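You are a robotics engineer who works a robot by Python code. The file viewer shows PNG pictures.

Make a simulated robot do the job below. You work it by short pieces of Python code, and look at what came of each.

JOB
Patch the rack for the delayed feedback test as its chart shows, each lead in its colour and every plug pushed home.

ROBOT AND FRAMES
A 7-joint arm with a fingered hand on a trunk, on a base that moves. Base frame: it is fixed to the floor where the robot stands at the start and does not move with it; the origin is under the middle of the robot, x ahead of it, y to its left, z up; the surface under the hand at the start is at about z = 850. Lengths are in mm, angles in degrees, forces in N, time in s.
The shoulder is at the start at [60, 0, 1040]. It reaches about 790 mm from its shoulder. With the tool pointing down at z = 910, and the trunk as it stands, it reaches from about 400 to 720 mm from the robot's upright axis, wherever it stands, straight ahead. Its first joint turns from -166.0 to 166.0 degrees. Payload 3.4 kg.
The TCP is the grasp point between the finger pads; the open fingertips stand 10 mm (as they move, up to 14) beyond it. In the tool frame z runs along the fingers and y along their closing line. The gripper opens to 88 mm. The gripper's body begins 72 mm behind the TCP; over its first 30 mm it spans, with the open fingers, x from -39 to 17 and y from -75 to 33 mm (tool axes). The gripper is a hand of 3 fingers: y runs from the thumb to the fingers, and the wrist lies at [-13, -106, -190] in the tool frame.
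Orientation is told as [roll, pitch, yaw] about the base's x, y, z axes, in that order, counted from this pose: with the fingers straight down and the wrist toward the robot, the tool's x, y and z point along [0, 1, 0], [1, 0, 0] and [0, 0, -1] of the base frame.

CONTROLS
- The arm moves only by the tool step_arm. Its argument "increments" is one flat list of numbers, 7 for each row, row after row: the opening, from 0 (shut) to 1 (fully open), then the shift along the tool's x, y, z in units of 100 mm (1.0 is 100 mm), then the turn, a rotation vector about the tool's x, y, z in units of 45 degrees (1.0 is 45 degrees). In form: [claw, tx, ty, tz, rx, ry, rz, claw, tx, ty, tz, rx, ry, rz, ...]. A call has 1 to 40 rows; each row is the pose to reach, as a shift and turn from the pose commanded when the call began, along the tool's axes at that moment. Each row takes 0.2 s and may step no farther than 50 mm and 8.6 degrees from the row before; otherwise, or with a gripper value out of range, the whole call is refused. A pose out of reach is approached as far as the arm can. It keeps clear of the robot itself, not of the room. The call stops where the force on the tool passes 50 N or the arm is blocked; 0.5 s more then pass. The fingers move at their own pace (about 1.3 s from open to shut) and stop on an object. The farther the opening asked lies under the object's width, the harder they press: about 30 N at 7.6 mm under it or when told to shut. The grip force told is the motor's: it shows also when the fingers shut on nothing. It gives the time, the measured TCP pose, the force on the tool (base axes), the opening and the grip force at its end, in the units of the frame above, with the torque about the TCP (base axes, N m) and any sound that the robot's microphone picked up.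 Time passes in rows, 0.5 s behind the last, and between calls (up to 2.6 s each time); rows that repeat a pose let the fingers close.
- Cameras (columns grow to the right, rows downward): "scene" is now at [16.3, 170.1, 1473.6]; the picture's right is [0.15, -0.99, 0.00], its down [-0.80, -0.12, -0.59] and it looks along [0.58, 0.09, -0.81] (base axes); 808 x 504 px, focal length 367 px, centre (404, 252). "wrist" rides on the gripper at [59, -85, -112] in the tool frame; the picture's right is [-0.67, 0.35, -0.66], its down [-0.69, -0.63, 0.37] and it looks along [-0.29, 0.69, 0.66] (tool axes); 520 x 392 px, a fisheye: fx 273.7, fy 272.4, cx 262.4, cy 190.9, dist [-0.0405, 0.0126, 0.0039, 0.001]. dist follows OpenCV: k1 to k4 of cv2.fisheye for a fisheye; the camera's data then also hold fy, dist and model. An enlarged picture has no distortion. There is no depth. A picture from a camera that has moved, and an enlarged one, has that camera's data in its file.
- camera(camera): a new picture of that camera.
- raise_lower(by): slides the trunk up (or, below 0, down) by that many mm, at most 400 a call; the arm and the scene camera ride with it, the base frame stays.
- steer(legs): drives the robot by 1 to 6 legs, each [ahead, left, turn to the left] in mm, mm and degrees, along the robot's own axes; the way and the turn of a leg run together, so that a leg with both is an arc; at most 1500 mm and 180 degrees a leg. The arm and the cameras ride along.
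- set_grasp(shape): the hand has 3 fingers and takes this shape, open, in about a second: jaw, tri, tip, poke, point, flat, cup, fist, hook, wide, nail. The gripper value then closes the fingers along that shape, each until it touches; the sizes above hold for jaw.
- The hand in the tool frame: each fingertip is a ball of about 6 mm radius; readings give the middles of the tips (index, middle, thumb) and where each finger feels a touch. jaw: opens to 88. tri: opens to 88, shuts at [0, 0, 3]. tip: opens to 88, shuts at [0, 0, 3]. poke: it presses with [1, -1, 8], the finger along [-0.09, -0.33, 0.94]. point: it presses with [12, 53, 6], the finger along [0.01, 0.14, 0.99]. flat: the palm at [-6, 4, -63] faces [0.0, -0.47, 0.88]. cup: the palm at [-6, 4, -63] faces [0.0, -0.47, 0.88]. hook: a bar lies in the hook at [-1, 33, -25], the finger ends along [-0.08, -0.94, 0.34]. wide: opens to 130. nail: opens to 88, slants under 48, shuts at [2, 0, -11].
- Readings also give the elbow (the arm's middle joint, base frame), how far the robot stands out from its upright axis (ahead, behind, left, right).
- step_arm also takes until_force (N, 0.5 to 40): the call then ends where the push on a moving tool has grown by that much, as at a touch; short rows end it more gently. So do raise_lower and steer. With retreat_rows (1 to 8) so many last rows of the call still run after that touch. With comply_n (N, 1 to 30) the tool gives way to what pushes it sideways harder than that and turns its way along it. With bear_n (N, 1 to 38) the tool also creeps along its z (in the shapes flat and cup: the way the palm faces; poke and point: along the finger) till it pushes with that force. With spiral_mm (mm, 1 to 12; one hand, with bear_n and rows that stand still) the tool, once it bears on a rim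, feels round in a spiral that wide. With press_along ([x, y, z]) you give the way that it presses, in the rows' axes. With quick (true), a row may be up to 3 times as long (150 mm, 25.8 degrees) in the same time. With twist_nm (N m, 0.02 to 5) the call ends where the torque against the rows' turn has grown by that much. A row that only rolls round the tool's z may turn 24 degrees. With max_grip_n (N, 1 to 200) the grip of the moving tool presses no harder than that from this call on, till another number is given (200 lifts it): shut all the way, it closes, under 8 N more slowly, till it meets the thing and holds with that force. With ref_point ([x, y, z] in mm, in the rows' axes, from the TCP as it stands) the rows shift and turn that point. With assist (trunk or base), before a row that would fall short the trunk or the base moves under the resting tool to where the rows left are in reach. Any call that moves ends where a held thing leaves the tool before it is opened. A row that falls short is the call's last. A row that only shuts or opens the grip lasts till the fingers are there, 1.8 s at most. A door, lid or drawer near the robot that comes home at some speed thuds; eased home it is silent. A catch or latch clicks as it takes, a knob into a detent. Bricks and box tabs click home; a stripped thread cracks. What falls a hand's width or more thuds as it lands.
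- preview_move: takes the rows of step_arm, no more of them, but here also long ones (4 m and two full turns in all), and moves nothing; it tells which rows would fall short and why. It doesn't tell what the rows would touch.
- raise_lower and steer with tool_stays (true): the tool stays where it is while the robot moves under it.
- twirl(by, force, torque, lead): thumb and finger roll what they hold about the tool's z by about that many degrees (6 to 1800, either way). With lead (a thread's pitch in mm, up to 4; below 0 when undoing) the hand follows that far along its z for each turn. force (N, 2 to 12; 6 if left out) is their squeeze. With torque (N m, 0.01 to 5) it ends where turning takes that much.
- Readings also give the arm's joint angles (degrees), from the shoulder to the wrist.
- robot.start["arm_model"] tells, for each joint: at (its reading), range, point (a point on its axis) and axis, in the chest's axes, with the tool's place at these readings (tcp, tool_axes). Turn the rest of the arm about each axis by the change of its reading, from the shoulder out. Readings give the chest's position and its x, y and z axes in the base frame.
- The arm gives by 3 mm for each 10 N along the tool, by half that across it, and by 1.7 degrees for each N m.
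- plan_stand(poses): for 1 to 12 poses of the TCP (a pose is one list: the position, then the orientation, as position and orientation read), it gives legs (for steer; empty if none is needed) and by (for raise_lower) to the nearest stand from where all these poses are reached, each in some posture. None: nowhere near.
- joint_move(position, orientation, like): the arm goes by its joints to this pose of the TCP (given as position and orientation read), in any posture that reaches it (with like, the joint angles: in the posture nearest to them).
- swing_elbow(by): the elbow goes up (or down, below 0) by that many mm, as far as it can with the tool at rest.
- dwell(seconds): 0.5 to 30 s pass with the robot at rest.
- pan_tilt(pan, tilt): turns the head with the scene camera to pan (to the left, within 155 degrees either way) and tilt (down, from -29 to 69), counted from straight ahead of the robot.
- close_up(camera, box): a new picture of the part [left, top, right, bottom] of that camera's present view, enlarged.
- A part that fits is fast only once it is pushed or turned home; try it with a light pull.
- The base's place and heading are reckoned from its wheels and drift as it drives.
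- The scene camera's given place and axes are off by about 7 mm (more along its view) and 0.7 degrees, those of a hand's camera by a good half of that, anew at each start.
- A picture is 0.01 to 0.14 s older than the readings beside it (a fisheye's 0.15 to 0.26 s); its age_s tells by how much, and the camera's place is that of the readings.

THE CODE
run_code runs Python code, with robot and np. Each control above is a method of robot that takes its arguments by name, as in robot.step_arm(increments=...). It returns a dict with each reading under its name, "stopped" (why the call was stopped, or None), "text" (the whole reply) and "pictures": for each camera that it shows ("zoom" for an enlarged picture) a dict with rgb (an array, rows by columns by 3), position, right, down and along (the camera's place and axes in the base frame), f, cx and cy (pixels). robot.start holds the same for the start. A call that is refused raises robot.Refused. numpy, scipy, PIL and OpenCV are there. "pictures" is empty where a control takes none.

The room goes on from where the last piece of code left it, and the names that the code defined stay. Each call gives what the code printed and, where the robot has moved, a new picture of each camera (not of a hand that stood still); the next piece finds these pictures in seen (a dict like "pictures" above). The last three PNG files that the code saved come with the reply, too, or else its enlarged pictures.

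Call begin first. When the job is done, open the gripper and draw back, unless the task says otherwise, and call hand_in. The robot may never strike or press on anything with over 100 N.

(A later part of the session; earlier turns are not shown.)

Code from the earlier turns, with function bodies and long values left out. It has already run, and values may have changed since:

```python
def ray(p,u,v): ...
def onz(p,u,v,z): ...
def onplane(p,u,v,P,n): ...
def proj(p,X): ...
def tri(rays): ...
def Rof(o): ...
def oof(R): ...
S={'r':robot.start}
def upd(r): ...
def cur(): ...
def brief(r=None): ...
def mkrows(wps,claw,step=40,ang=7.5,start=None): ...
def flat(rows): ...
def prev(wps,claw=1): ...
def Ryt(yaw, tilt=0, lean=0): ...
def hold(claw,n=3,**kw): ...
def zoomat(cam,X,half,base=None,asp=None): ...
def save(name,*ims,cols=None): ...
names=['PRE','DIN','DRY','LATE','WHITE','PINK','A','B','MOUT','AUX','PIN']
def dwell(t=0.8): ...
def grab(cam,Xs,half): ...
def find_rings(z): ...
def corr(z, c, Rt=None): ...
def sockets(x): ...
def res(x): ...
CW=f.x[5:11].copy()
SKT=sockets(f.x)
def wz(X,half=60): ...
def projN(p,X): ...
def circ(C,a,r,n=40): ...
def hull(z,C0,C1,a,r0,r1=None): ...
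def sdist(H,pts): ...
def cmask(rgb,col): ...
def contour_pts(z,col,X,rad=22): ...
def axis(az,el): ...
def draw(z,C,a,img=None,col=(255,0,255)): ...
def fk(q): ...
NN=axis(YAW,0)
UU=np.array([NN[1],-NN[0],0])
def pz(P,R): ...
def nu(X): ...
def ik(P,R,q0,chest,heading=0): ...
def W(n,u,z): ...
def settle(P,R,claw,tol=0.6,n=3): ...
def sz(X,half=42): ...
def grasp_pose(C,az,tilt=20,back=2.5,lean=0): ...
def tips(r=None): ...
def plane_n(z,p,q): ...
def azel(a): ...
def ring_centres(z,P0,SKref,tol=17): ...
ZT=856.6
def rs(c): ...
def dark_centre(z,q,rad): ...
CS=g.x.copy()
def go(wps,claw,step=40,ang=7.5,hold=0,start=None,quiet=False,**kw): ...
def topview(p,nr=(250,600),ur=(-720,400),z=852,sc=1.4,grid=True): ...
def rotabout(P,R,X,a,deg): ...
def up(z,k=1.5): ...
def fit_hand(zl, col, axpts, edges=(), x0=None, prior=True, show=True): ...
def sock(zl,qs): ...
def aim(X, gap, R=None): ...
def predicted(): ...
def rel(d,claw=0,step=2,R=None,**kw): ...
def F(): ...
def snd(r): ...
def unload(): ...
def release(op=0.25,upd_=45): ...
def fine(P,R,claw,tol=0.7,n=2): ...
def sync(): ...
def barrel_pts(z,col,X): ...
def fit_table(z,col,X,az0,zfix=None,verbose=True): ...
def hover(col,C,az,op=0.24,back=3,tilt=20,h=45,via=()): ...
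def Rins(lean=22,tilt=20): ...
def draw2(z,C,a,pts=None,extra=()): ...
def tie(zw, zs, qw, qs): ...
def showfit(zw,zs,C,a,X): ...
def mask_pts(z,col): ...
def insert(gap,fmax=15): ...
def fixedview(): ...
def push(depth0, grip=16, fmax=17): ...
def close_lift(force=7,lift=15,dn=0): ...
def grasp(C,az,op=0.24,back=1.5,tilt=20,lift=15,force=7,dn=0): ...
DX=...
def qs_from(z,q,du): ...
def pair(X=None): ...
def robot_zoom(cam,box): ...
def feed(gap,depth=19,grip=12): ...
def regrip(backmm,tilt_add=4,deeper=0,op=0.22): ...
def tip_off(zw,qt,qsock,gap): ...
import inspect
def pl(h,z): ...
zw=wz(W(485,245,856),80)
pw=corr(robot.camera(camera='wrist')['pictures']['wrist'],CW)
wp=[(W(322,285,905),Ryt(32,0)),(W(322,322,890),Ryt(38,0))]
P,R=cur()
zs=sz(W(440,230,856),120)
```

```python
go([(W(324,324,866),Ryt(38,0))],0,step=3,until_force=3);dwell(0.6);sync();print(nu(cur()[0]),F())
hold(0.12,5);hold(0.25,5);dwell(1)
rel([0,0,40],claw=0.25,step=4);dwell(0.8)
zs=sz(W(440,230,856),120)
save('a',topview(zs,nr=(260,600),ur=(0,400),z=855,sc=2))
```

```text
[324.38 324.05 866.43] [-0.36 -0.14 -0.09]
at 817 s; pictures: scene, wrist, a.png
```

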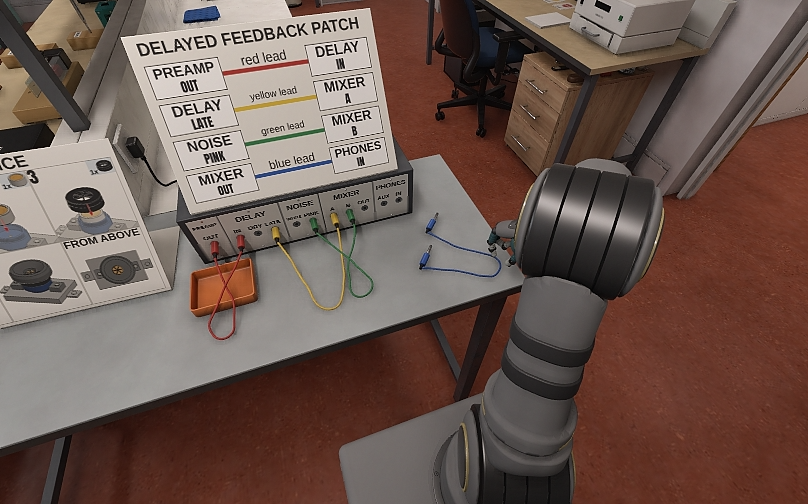

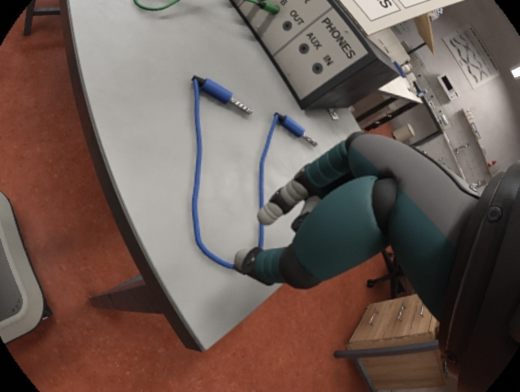

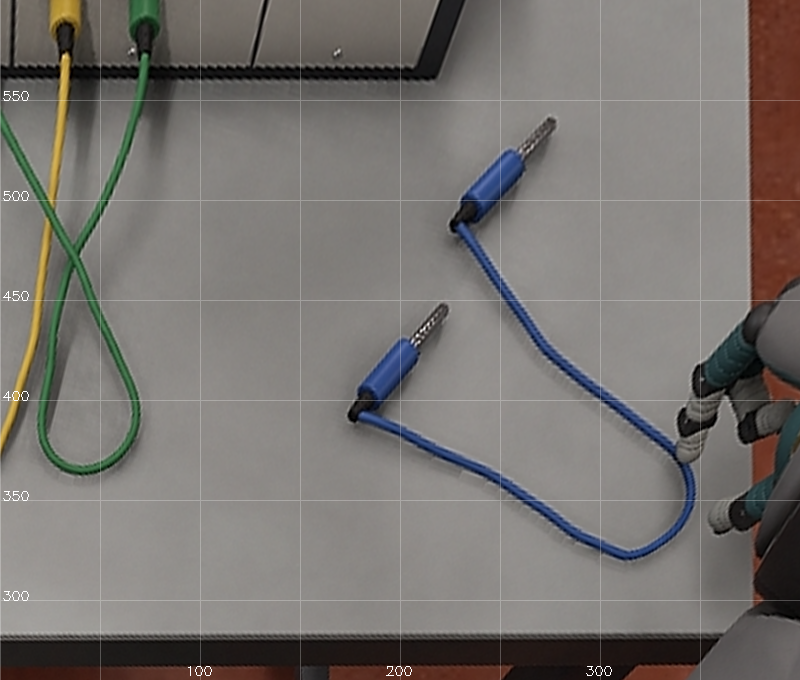

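```python
go([(W(340,320,960),Ryt(38,0)),(W(420,280,1000),Ryt(50,15))],0.25,step=15,ang=4);dwell(0.6);sync()
q0=np.array(S['r']['joint angles']);ch=np.array(S['r']['chest position']);hd=S['r']['robot x, y, heading'][2]
print(q0,ch,hd,nu(ch),S['r']['stands out'],S['r']['trunk travel left (down, up)'])
poses=[grasp_pose(W(510,247,856.6),-29),grasp_pose(W(420,185,856.6),-29),(SKT['PIN']-NN*64,Rins(22,20)),(SKT['PIN']-NN*15,Rins(22,24)),(SKT['MOUT']-NN*64,Rins(22,20)),(SKT['MOUT']-NN*15,Rins(22,24))]
for bn,bu,bz in [(-69,115,1040),(0,150,930),(0,115,930),(-20,150,930),(0,190,930),(-40,115,930)]:
    print(bn,bu,bz);q=q0.copy()
    for P_,R_ in poses:
        q,e=ik(P_,R_,q,W(bn,bu,bz),hd);print('   ',np.round(q),round(e,1),np.round(nu(fk(q)[2][3]) if 0 else 0))
```

```text
[  11.2   11.3  -22.   105.2   48.2   46.5 -101.7] [ -40.7 -129.2 1039.8] 13.7 [ -70.73  115.53 1039.8 ] [524.0, 273.0, 280.0, 281.0] [-512.0, 78.0]
-69 115 1040
    [  16.   38.   -8.   95.   68.   35. -129.] 0.0 0
    [  15.   20.   -4.  124.   85.   27. -149.] 0.0 0
    [  25.   52.   -4.   69.   64.   84. -144.] 0.0 0
    [  24.   61.   -2.   54.   66.   83. -139.] 0.0 0
    [  18.   45.   -0.   82.   67.   74. -145.] 0.0 0
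    [  17.   53.    1.   68.   68.   73. -142.] 0.0 0
0 150 930
    [   7.   11.  -16.  112.   55.   39. -114.] 0.0 0
    [   6.  -11.  -10.  136.   50.   30. -108.] 0.0 0
    [  25.   25.   -2.   93.   62.   85. -140.] 0.0 0
    [  24.   32.   -1.   83.   65.   82. -139.] 0.0 0
    [  18.   19.    2.  102.   65.   75. -138.] 0.0 0
    [  17.   26.    3.   92.   67.   72. -138.] 0.0 0
0 115 930
    [  11.   14.  -17.  108.   56.   43. -118.] 0.0 0
    [  10.   -9.  -13.  134.   51.   35. -115.] 0.0 0
    [  28.   28.   -4.   87.   61.   89. -140.] 0.0 0
    [  27.   36.   -2.   77.   64.   87. -139.] 0.0 0
    [  21.   21.    1.   98.   64.   79. -139.] 0.0 0
    [  20.   28.    1.   89.   66.   76. -138.] 0.0 0
-20 150 930
    [   7.   15.  -15.  107.   54.   39. -112.] 0.0 0
    [   5.   -7.  -10.  132.   50.   30. -108.] 0.0 0
    [  25.   29.   -1.   87.   62.   85. -138.] 0.0 0
    [  23.   36.   -0.   76.   64.   82. -136.] 0.0 0
    [  18.   23.    3.   96.   65.   74. -136.] 0.0 0
    [  17.   30.    3.   86.   66.   72. -135.] 0.0 0
0 190 930
    [   3.    8.  -14.  115.   53.   34. -109.] 0.0 0
    [  2. -13.  -5. 138.  47.  25. -99.] 0.0 0
    [  22.   21.    0.   98.   63.   80. -139.] 0.0 0
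    [  21.   29.    1.   88.   66.   77. -138.] 0.0 0
    [  15.   17.    5.  104.   67.   69. -136.] 0.0 0
    [  14.   24.    6.   94.   68.   67. -137.] 0.0 0
-40 115 930
    [  11.   21.  -16.   98.   55.   44. -114.] 0.0 0
    [   8.   -1.  -13.  125.   53.   35. -114.] 0.0 0
    [  27.   36.   -2.   75.   61.   89. -135.] 0.0 0
    [  26.   45.   -0.   62.   63.   87. -132.] 0.0 0
    [  21.   29.    2.   87.   63.   79. -134.] 0.0 0
    [  19.   37.    3.   75.   65.   77. -133.] 0.0 0
at 820 s; pictures: scene, wrist
```

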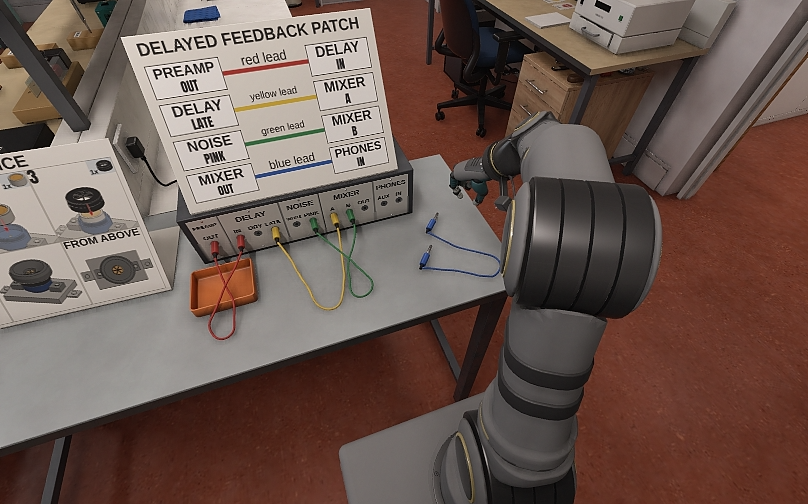

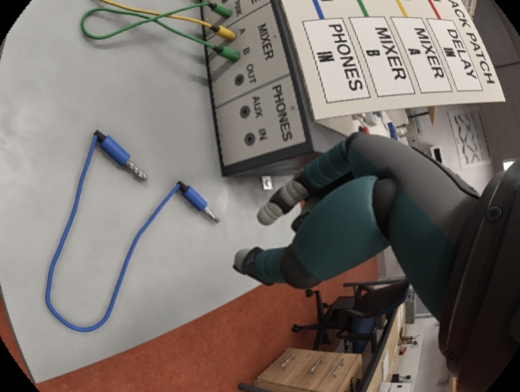

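```python
r=upd(robot.steer(legs=[[55,-35,0]],tool_stays=True));print(r['stopped'],r['robot x, y, heading'])
r=upd(robot.raise_lower(by=-110,tool_stays=True));print(r['stopped'],r['chest position'],r['joint angles'])
upd(robot.pan_tilt(pan=-14,tilt=44));dwell(1);sync()
print(nu(cur()[0]))
zs=sz(W(540,150,890),110)
rc=ring_centres(zs,SKT['A']+DX,{k:SKT[k]+DX for k in names})
for k,q in rc.items(): print(k,nu(onplane(zs,*q,SKT['A']+DX,NN)-SKT[k]-DX))
zw=wz(SKT['AUX']+DX,70)
rcw=ring_centres(zw,SKT['A']+DX,{k:SKT[k]+DX for k in names})
for k,q in rcw.items():
    print(k,'w',nu(onplane(zw,*q,SKT['A']+DX,NN)-SKT[k]-DX))
    if k in rc: print(nu(sock([zw,zs],[q,rc[k]])-SKT[k]-DX))
save('b',zs['rgb']);save('c',zw['rgb'])
```

```text
None [25.4, -149.5, 13.3]
None [24.7, -151.6, 929.5] [10.1, -8.3, -18.8, 105.4, 29.9, 57.0, -81.2]
[420.87 281.78 999.32]
code8:16: RuntimeWarning: divide by zero encountered in divide
  rr=np.hypot(q[:,0]/(a/2),q[:,1]/(b/2))
numpy/_core/_methods.py:190: RuntimeWarning: invalid value encountered in subtract
  x = asanyarray(arr - arrmean)
DRY [-0.    3.24 -0.52]
MOUT w [-0.    1.98  0.19]
at 826 s; pictures: scene, wrist, b.png, c.png
```

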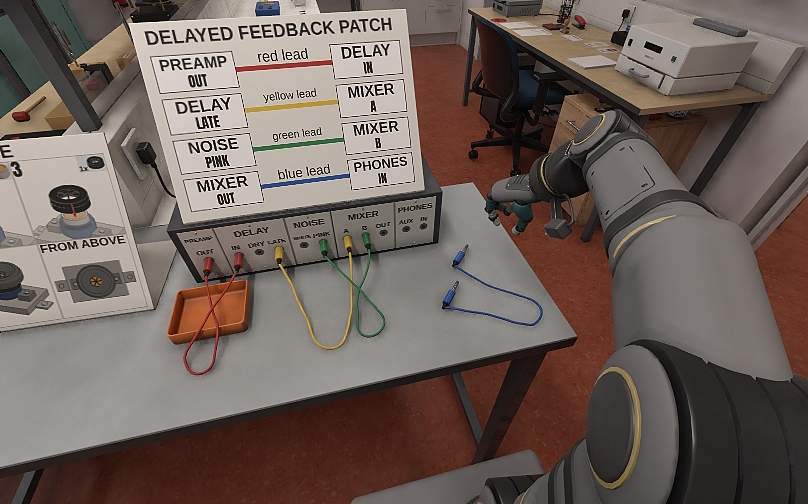

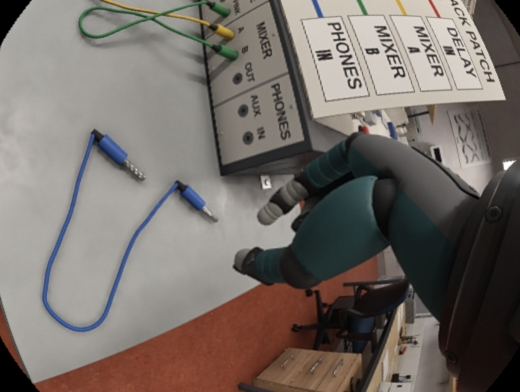

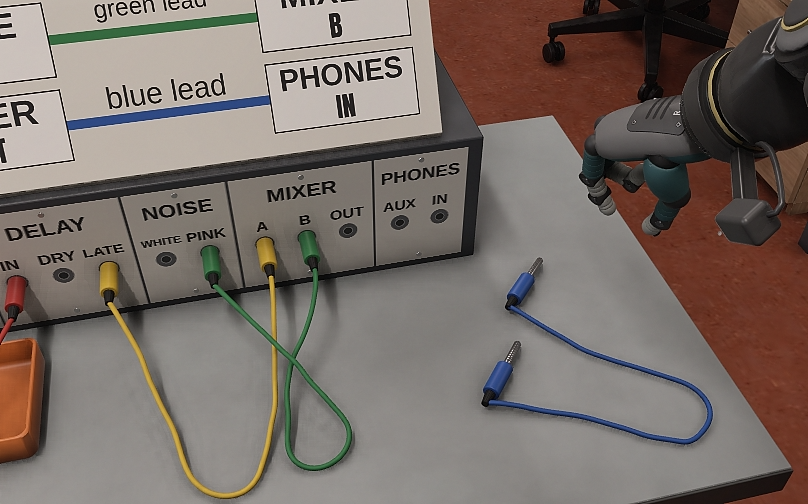

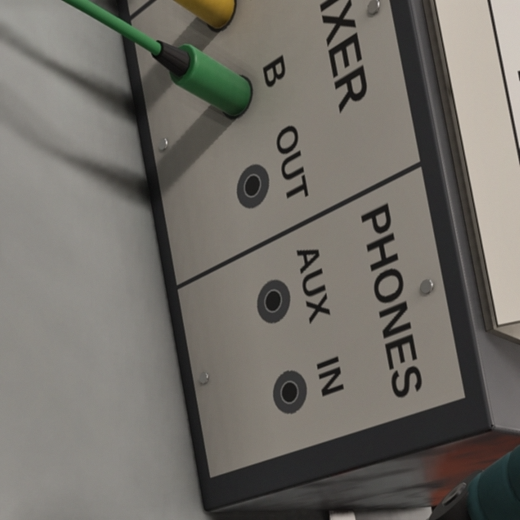

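```python
ds=[]
for k,qw,qs in [('MOUT',(253,186),(348,230.5)),('AUX',(273,301),(399.5,222.5)),('PIN',(289.5,392),(439.5,216))]:
    X=sock([zw,zs],[qw,qs]);ds.append(X-SKT[k]);print(k,nu(X-SKT[k]))
DX=np.mean(ds,0);print(nu(DX))
X0=onz(zs,521,288,ZT);X1=onz(zs,498,379,ZT);print(nu(X0),nu(X1))
z=wz(X0,58);C,az=fit_table(z,'blue',X0,-29)
z1=wz(X1,58);C1,az1=fit_table(z1,'blue',X1,-29)
C,az,z=hover('blue',C,az,op=0.25,back=2.5)
save('c',z['rgb'])
```

```text
socket [555.72 104.38 912.38] [0.47 0.47]
MOUT [-6.28  6.05  3.62]
socket [555.27 149.83 912.38] [0.34 0.34]
AUX [-6.73  5.4   3.62]
socket [554.42 185.56 913.08] [0.2 0.2]
PIN [-7.58  5.05  4.32]
[-6.86  5.5   3.86]
[505.3  248.85 856.6 ] [411.36 196.81 856.6 ]
blue [505.61 243.41 856.6 ] az -29.8 res 0.24 mm
blue [410.32 189.09 856.6 ] az -26.4 res 0.22 mm
blue [504.28 244.29 856.6 ] az -30.0 res 0.14 mm
at 830 s; pictures: scene, wrist, c.png
```

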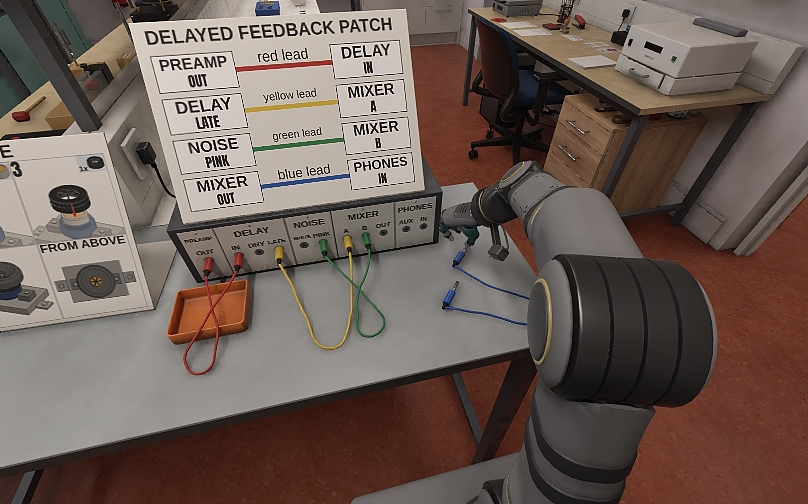

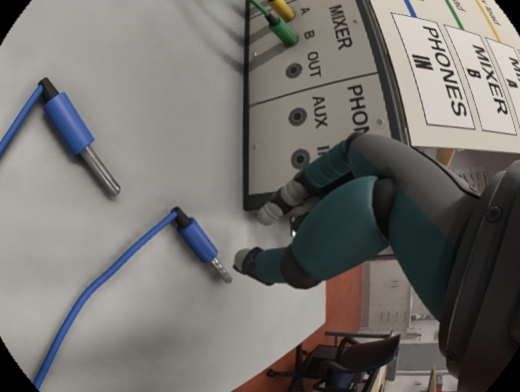

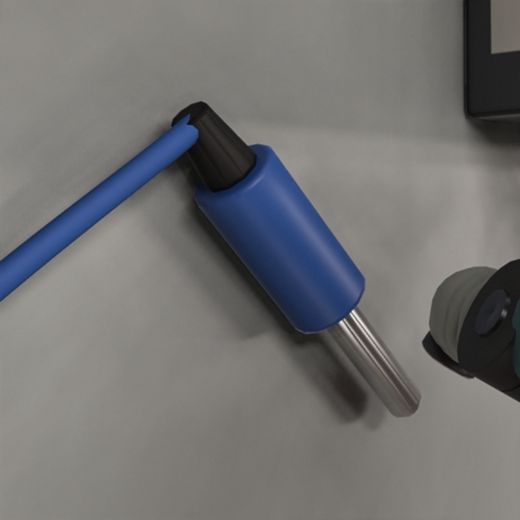

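```python
ims=grasp(C,az,op=0.25,back=2.5,force=7)
print(F());save('c',*ims)
```

```text
down False [ 0.65 -0.22  1.31] [[3.4, 18.9, 9.8], None, None]
{'position': [544.1, -112.7, 860.6], 'force': [0.6, 0.1, 3.8], 'torque': [0.02, -0.04, 0.04], 'gripper_width': 8.5, 'finger_force': 7.5, 'fingertips': [[-0.1, 10.2, 3.5], [-7.6, -2.1, -48.0], [0.6, -11.7, 1.7]], 'touch': [[0.9, 8.0, 5.3], None, [0.1, -8.3, 2.8]]}
{'position': [545.1, -113.9, 872.6], 'force': [-0.1, -0.5, -0.3], 'torque': [0.01, 0.02, -0.02], 'gripper_width': 6.7, 'finger_force': 3.5, 'fingertips': [[0.5, 9.7, 4.4], [-7.2, -3.3, -47.0], [0.6, -11.3, 3.0]], 'touch': [[1.2, 6.0, 4.2], None, [1.0, -7.9, 3.9]]}
[-0.32  0.32  0.06]
at 838 s; pictures: scene, wrist, c.png
```

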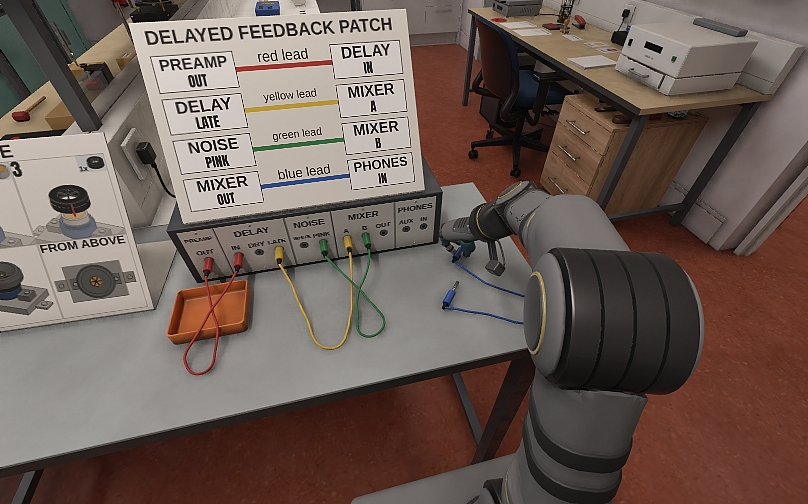

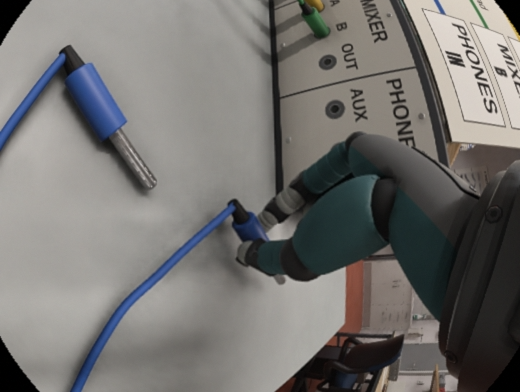

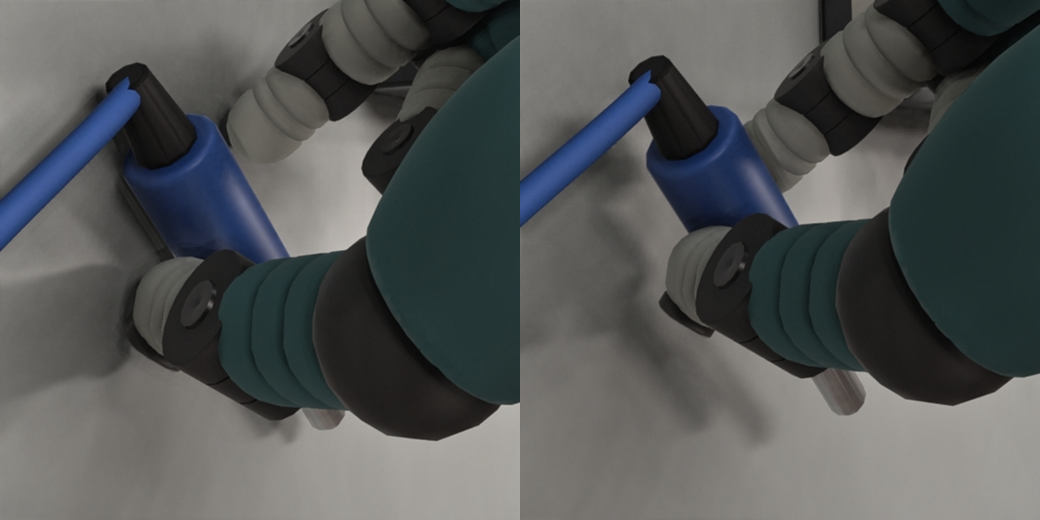

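```python
hold(0,3,max_grip_n=8);tips()
Pt=SKT['PIN']+DX-NN*64+np.array([0,0,-1])
go([(W(488,228,897),Ryt(75,20)),(Pt-NN*3,Rins(22,20))],0,step=6,ang=3,until_force=4);go([(Pt,Rins(22,20))],0,step=3);dwell(1.5);sync();tips()
print(nu(cur()[0]),S['r']['joint angles'])
zw,zs=pair();save('w',zw['rgb']);save('s',zs['rgb'])
```

```text
{'position': [545.1, -113.9, 872.6], 'force': [0.1, -0.7, -0.1], 'torque': [0.01, -0.02, 0.02], 'gripper_width': 7.4, 'finger_force': 3.2, 'fingertips': [[0.5, 9.7, 4.4], [-6.9, -3.4, -45.6], [0.2, -12.0, 2.2]], 'touch': [[1.2, 5.9, 4.0], None, [0.6, -8.4, 3.9]]}
{'position': array([522.47, -63.32, 910.72]), 'force': [0.5, -0.4, 1.7], 'torque': [0.01, -0.02, 0.0], 'gripper_width': 7.4, 'finger_force': 3.4, 'fingertips': [[0.5, 9.7, 4.4], [-6.9, -3.4, -45.6], [0.2, -12.0, 2.2]], 'touch': [[0.6, 6.0, 3.9], None, [0.9, -7.8, 2.6]]}
[491.67 187.75 910.72] [20.2, 26.3, -8.6, 90.5, 64.1, 87.5, -140.0]
at 845 s; pictures: scene, wrist, w.png, s.png
```

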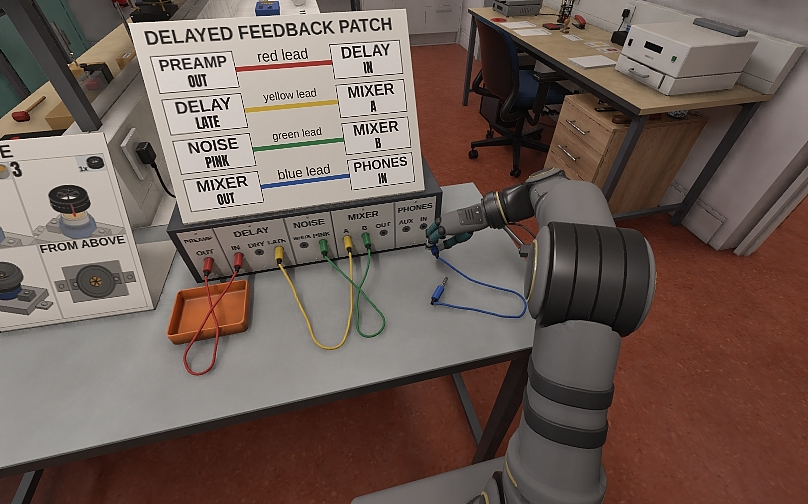

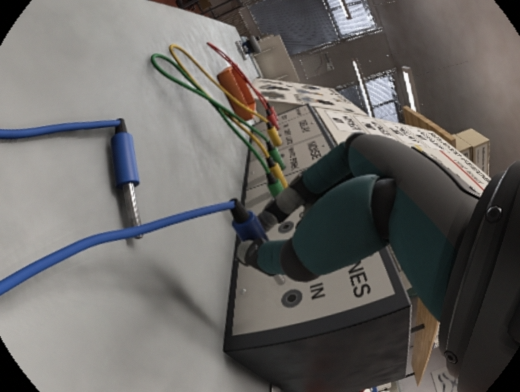

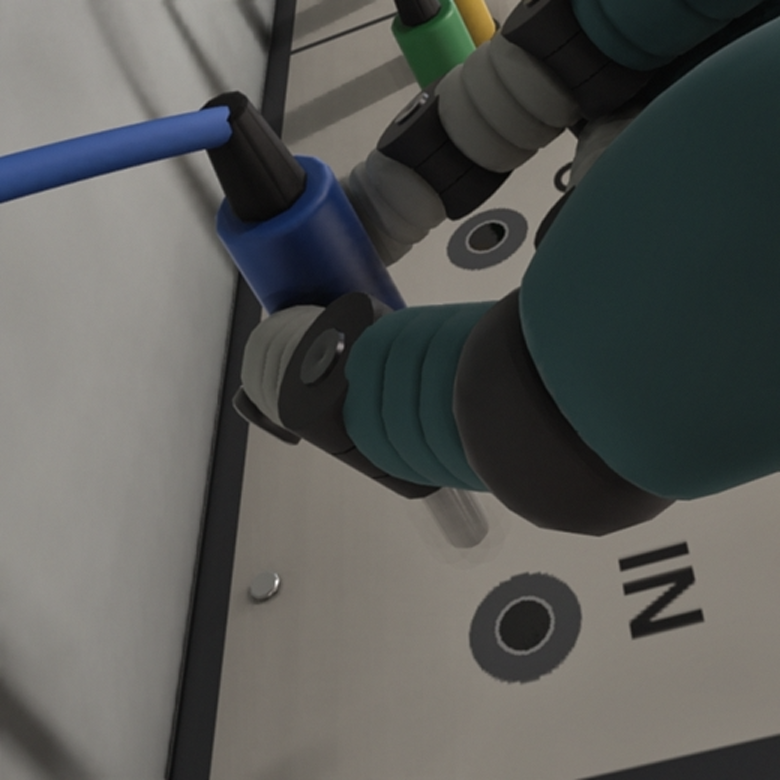

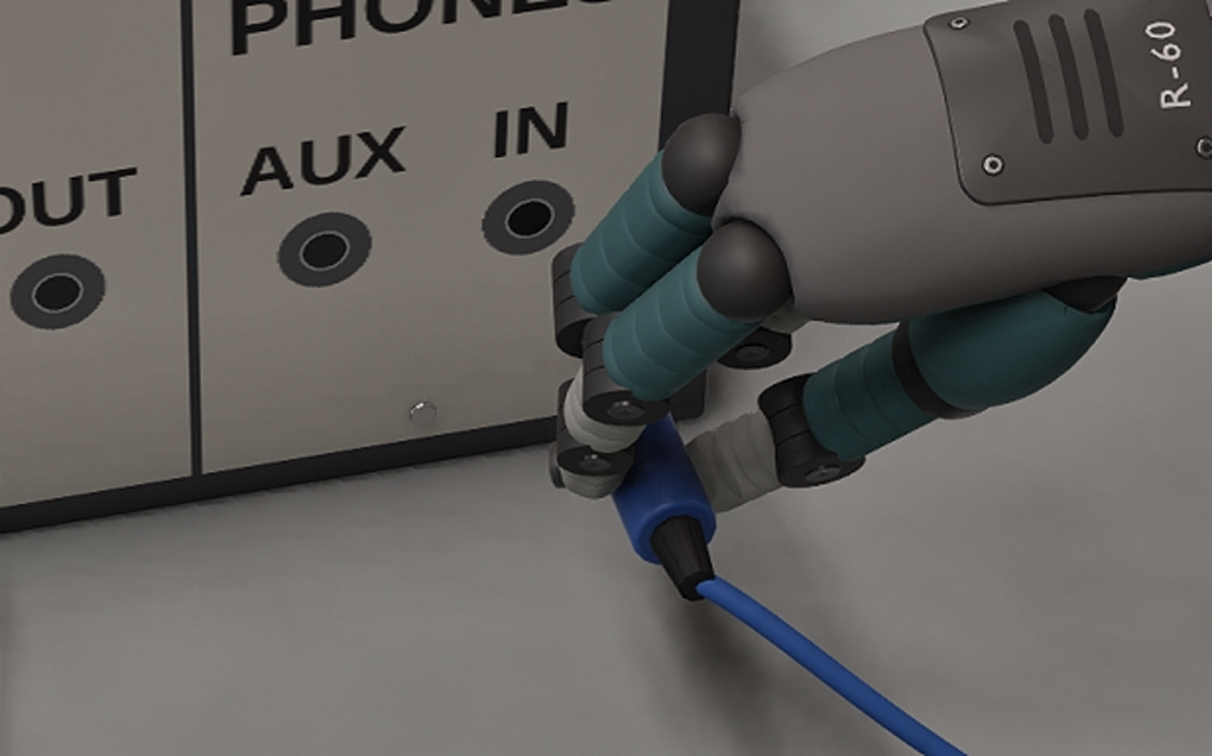

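```python
X,zw,zs=tie(zw,zs,(524.5,626),(528.5,216));print(nu(X-SKT['PIN']-DX))
C,a=fit_hand([zw,zs],'blue',[(0,(466,528),42),(0,(226,108),-28),(1,(697,585),-28)],[(0,(243,275),6.9),(0,(372,252),6.9),(1,(625,525),6.9),(1,(697,472),6.9)])
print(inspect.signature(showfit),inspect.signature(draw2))
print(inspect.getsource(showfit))
```

```text
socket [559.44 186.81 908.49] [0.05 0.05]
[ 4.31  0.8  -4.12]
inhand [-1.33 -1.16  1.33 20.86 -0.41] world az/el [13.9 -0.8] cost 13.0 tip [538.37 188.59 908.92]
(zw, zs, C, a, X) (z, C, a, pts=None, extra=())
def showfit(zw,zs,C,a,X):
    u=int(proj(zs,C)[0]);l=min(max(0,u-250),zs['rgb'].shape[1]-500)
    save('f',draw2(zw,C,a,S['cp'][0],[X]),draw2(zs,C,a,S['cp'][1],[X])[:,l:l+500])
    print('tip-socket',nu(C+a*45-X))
at 845 s; pictures: none, as the robot has not moved
```

```python
DX=X-SKT['PIN']
Pa,Ra=aim(X,6);print(nu(Pa),oof(Ra))
go([(Pa,Ra)],0,step=2.5,ang=2,until_force=3);dwell(1.2);sync();tips();print(nu(cur()[0]-Pa),F())
zw,zs=pair();save('w',zw['rgb']);save('s',zs['rgb'])
```

```text
[506.72 186.03 909.64] [-21.03 -22.02 104.44]
{'position': array([536.89, -58.38, 910.85]), 'force': [-0.8, 0.1, -0.1], 'torque': [0.02, -0.01, -0.01], 'gripper_width': 7.4, 'finger_force': 4.0, 'fingertips': [[0.5, 9.7, 4.4], [-6.9, -3.4, -45.6], [0.2, -12.0, 2.2]], 'touch': [[1.3, 5.7, 3.6], None, [1.1, -7.8, 2.8]]}
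[0.13 0.41 1.2 ] [-0.07 -0.23 -0.47]
at 848 s; pictures: scene, wrist, w.png, s.png
```

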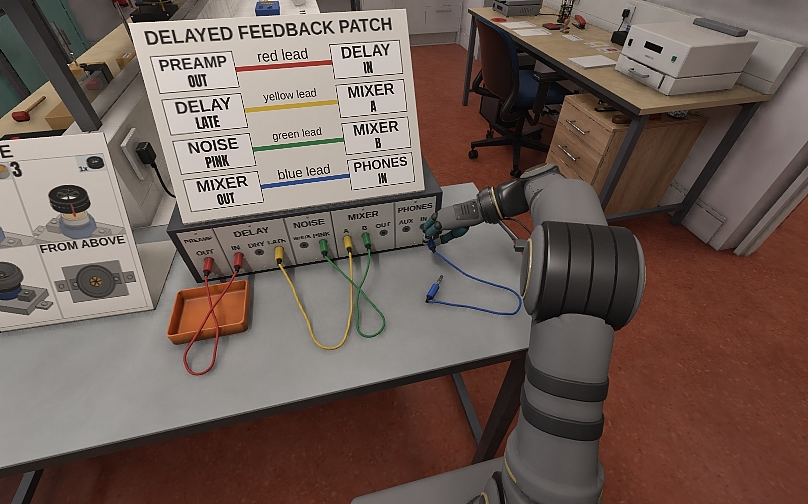

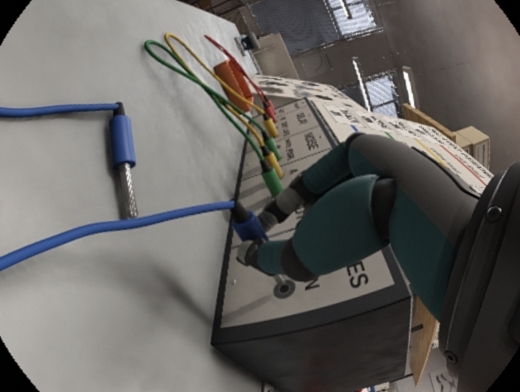

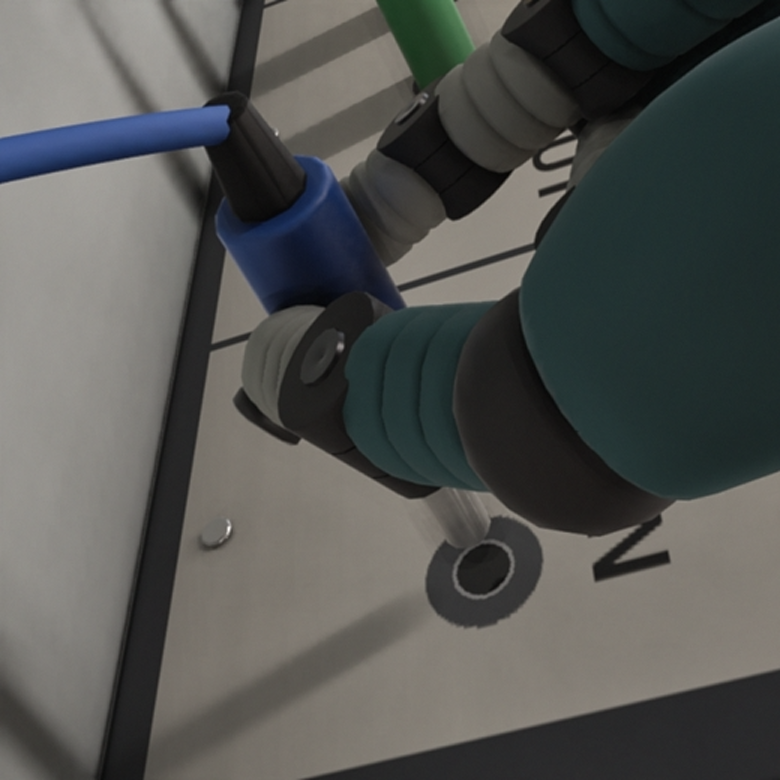

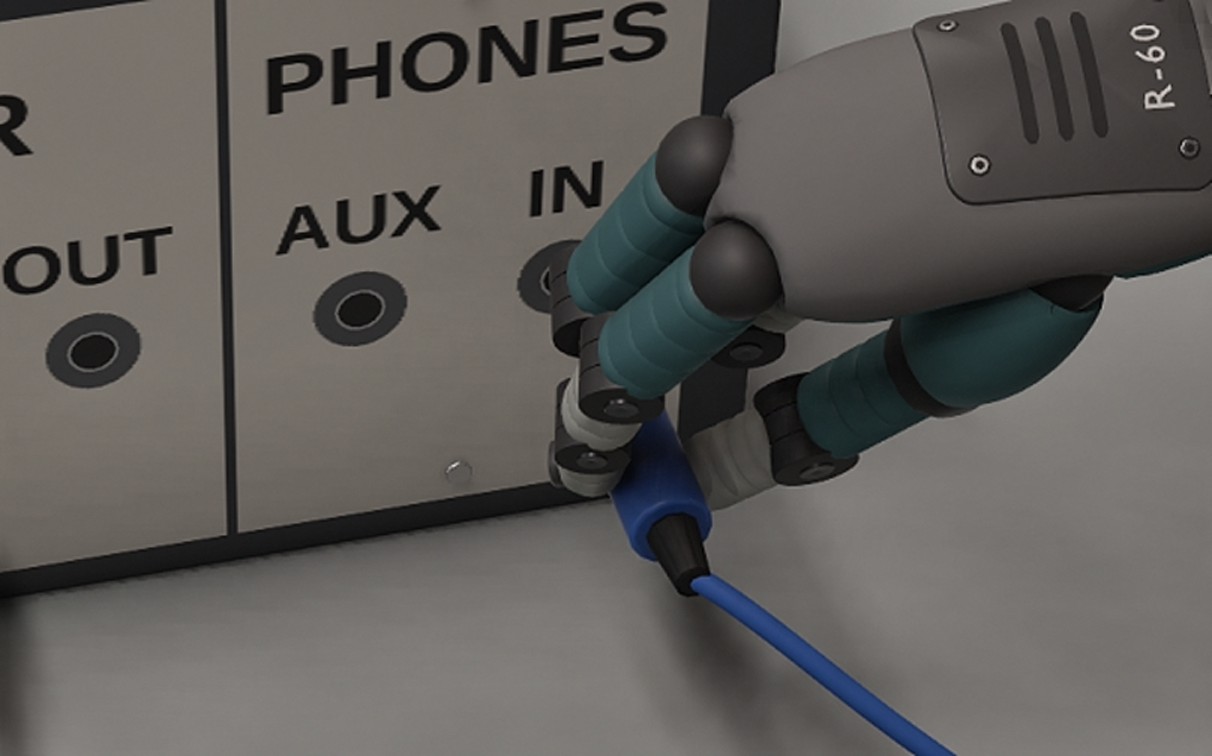

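```python
X,zw,zs=tie(zw,zs,(484,570),(564,275.5));print(nu(X-SKT['PIN']-DX))
C,a=fit_hand([zw,zs],'blue',[(0,(466,528),42),(0,(226,108),-28),(1,(692,581),-28)],[(0,(243,275),6.9),(0,(372,252),6.9),(1,(622,522),6.9),(1,(693,470),6.9)],x0=S['x'])
showfit(zw,zs,C,a,X)
print(tip_off(zw,(466,528),(484,570),6))
```

```text
socket [559.88 187.05 908.69] [0.45 0.45]
[0.44 0.23 0.19]
inhand [-1.84 -0.95  1.86 20.79 -0.62] world az/el [13.6 -0.4] cost 14.2 tip [554.23 187.19 909.19]
tip-socket [-5.66  0.14  0.51]
[-9.    0.24  0.92]
at 848 s; pictures: f.png
```

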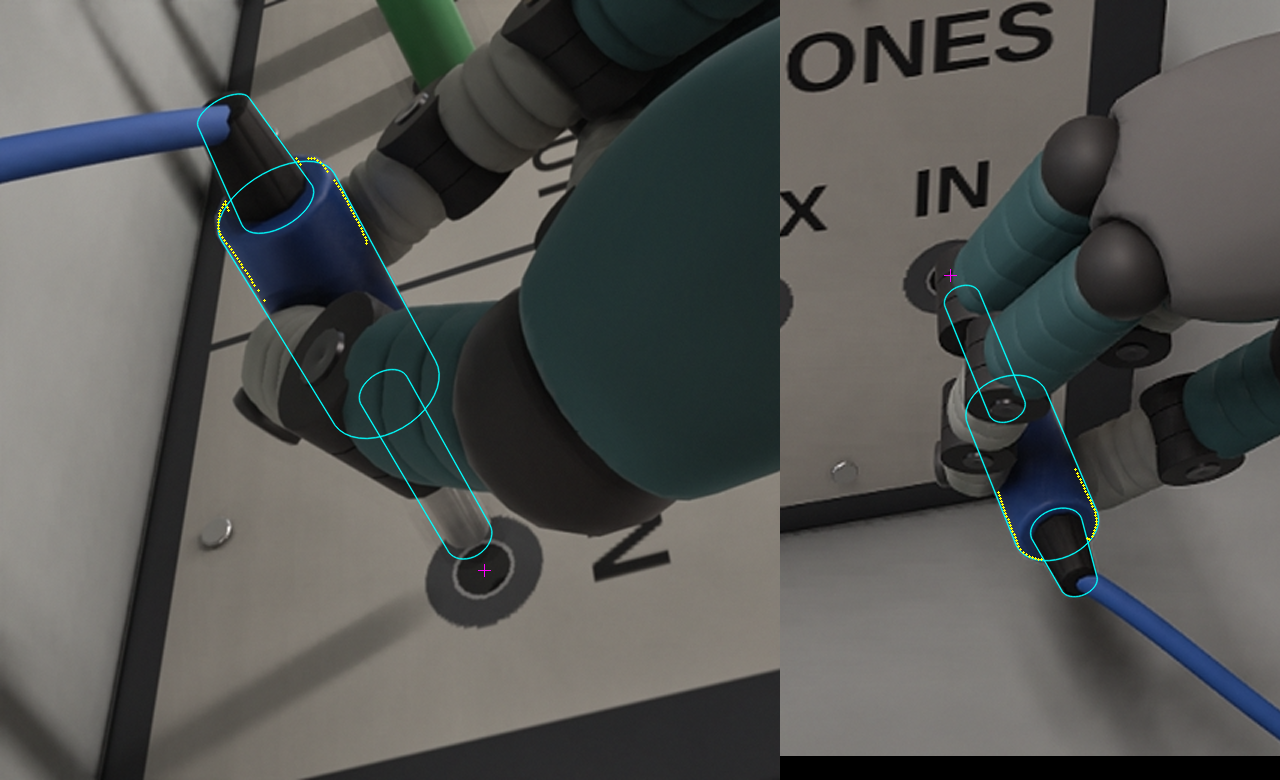

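```python
rel(UU*0.4+np.array([0,0,-0.6]),step=1,hold=2);dwell(0.5)
t=feed(5.7,17);print(t)
sync();zw,zs=pair();save('w',zw['rgb']);save('s',zs['rgb'])
```

```text
first False 7.8 [-0.08 -0.02 -0.44]
10.6 [-2.25  0.39  0.18] 5.1 gap 20.5 x 1.5 1.0
13.2 [-5.25  0.    0.15] 11.5 gap 20.0 x 0.7 2.2
18.1 [-3.09 -0.11 -0.31] 11.9 gap 20.4 x 0.7 1.1
18.11597261119828
at 859 s; pictures: scene, wrist, w.png, s.png
```

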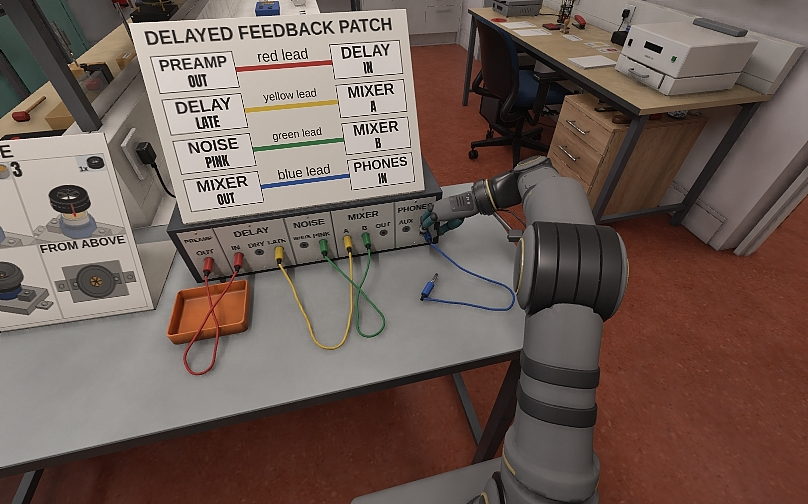

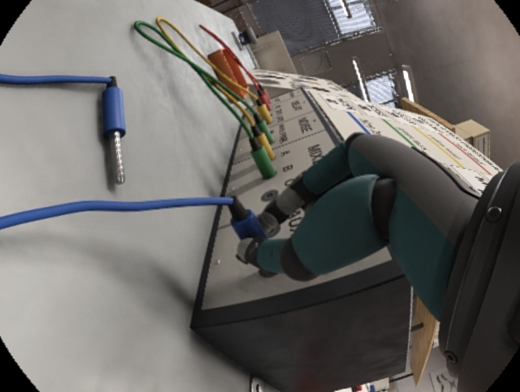

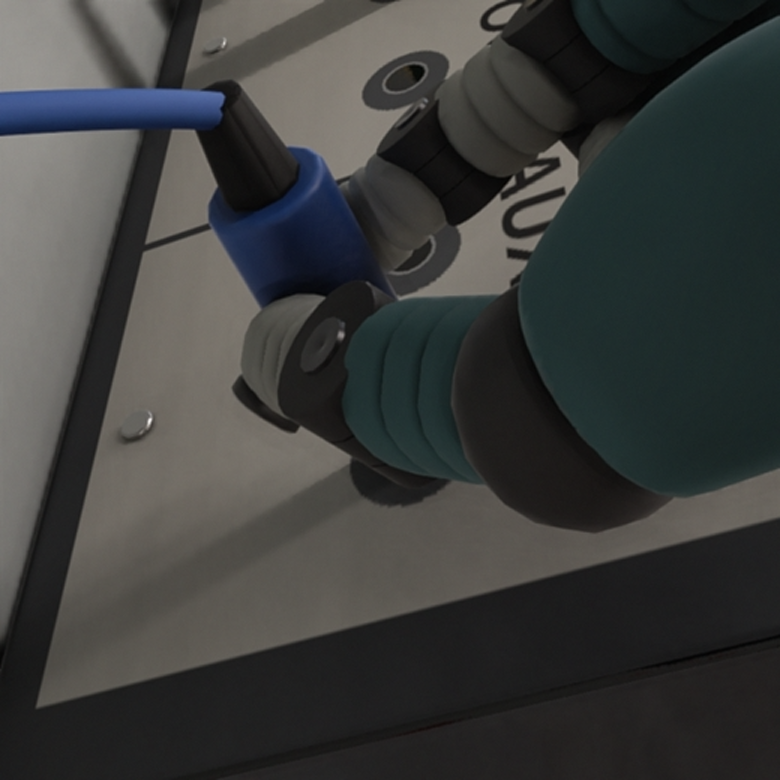

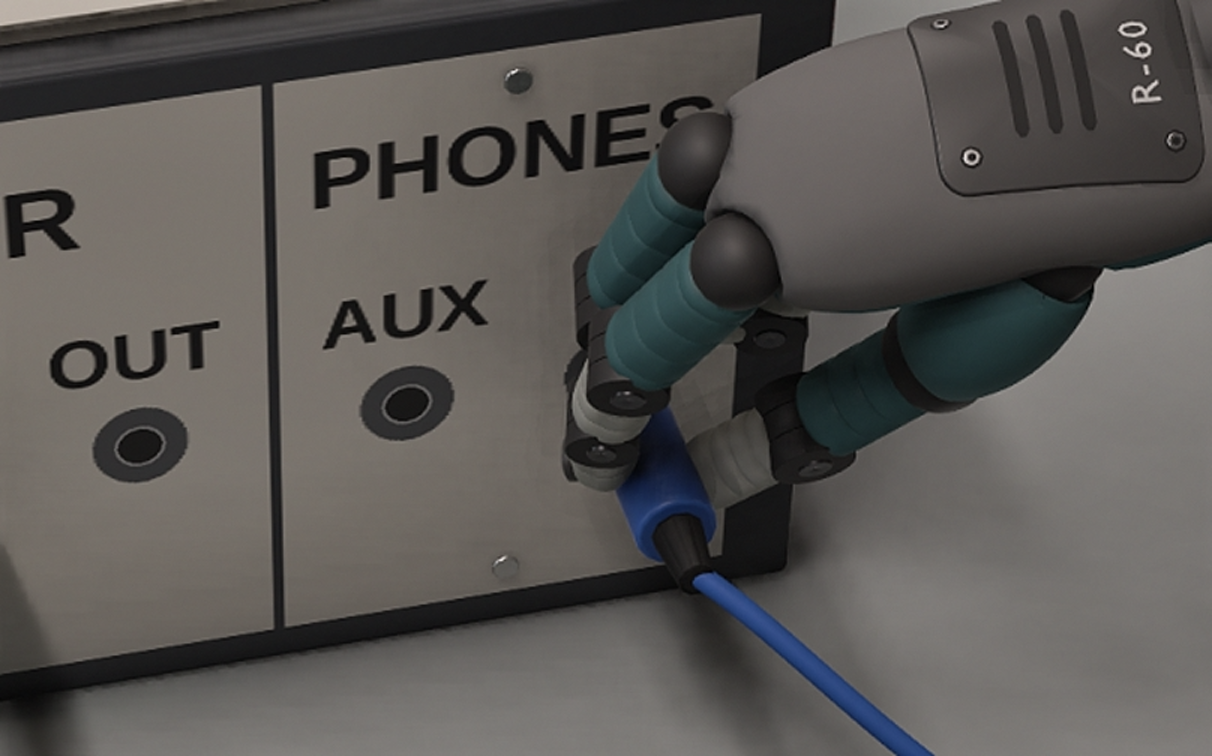

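```python
regrip(3.5,3,0.5,op=0.21)
print(nu(cur()[0]-X))
i0=fixedview()
h=push(17);print(h,nu(cur()[0]-X))
sync();zw,zs=pair();save('w',zw['rgb']);save('s',zs['rgb'])
```

```text
unloaded [-2.31  0.39 -0.36]
{'position': [556.1, -53.0, 909.1], 'force': [0.4, -1.5, 0.2], 'torque': [-0.03, 0.0, 0.0], 'gripper_width': 9.0, 'finger_force': 7.0, 'fingertips': [[0.2, 10.7, 3.3], [-7.2, -2.6, -47.4], [0.6, -10.4, 2.8]], 'touch': [[0.7, 5.1, 2.5], None, [1.6, -6.9, 4.7]]}
[-0.01  1.03 -0.05] [-24.0, -21.9, 104.5]
[-33.09  -1.18   0.41]
19.3 [-3.55  1.81 -0.06] 16.5 gap 21.7 x 2.9 2.4 [np.float64(-0.3), np.float64(0.7)] [] 
21.8 [-7.2   1.4   0.22] 16.2 gap 21.4 x 2.9 2.6 [np.float64(-0.2), np.float64(1.1)] [] 
22.7 [-10.51   3.45   0.45] 15.9 gap 19.6 x 3.0 4.0 [np.float64(-0.9), np.float64(0.0)] [] 
25.0 [-12.91   1.98   0.51] 16.0 gap 19.6 x 3.0 4.0 [np.float64(-0.1), np.float64(0.7)] [] 
24.1 [-12.97   2.38   0.23] 16.0 gap 19.7 x 3.0 4.7 [np.float64(0.1), np.float64(0.4)] [] 
27.8 [-10.24   1.49   0.63] 16.1 gap 19.5 x 3.0 4.9 [np.float64(-1.4), np.float64(1.0)] [] 
30.4 [-9.95  1.67  0.72] 16.1 gap 19.8 x 1.9 3.5 [np.float64(-0.5), np.float64(0.6)] [] 
32.1 [-10.55   1.79   1.27] 16.0 gap 20.5 x 3.1 3.1 [np.float64(0.9), np.float64(-0.8)] [] 
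34.9 [-10.13   1.89  -0.09] 16.0 gap 20.5 x 3.2 3.1 [np.float64(-0.1), np.float64(-0.3)] [('heard', 'snap')] 
35.2 [-13.74   2.66   0.39] 16.0 gap 20.3 x 3.2 3.9 [np.float64(0.0), np.float64(-0.8)] [] 
35.4 [-17.9    3.07   2.77] 15.9 gap 19.8 x 2.5 5.4 [np.float64(0.4), np.float64(0.0)] [] 
[('heard', 'snap')] [-14.73  -0.42   1.11]
at 877 s; pictures: scene, wrist, w.png, s.png
```

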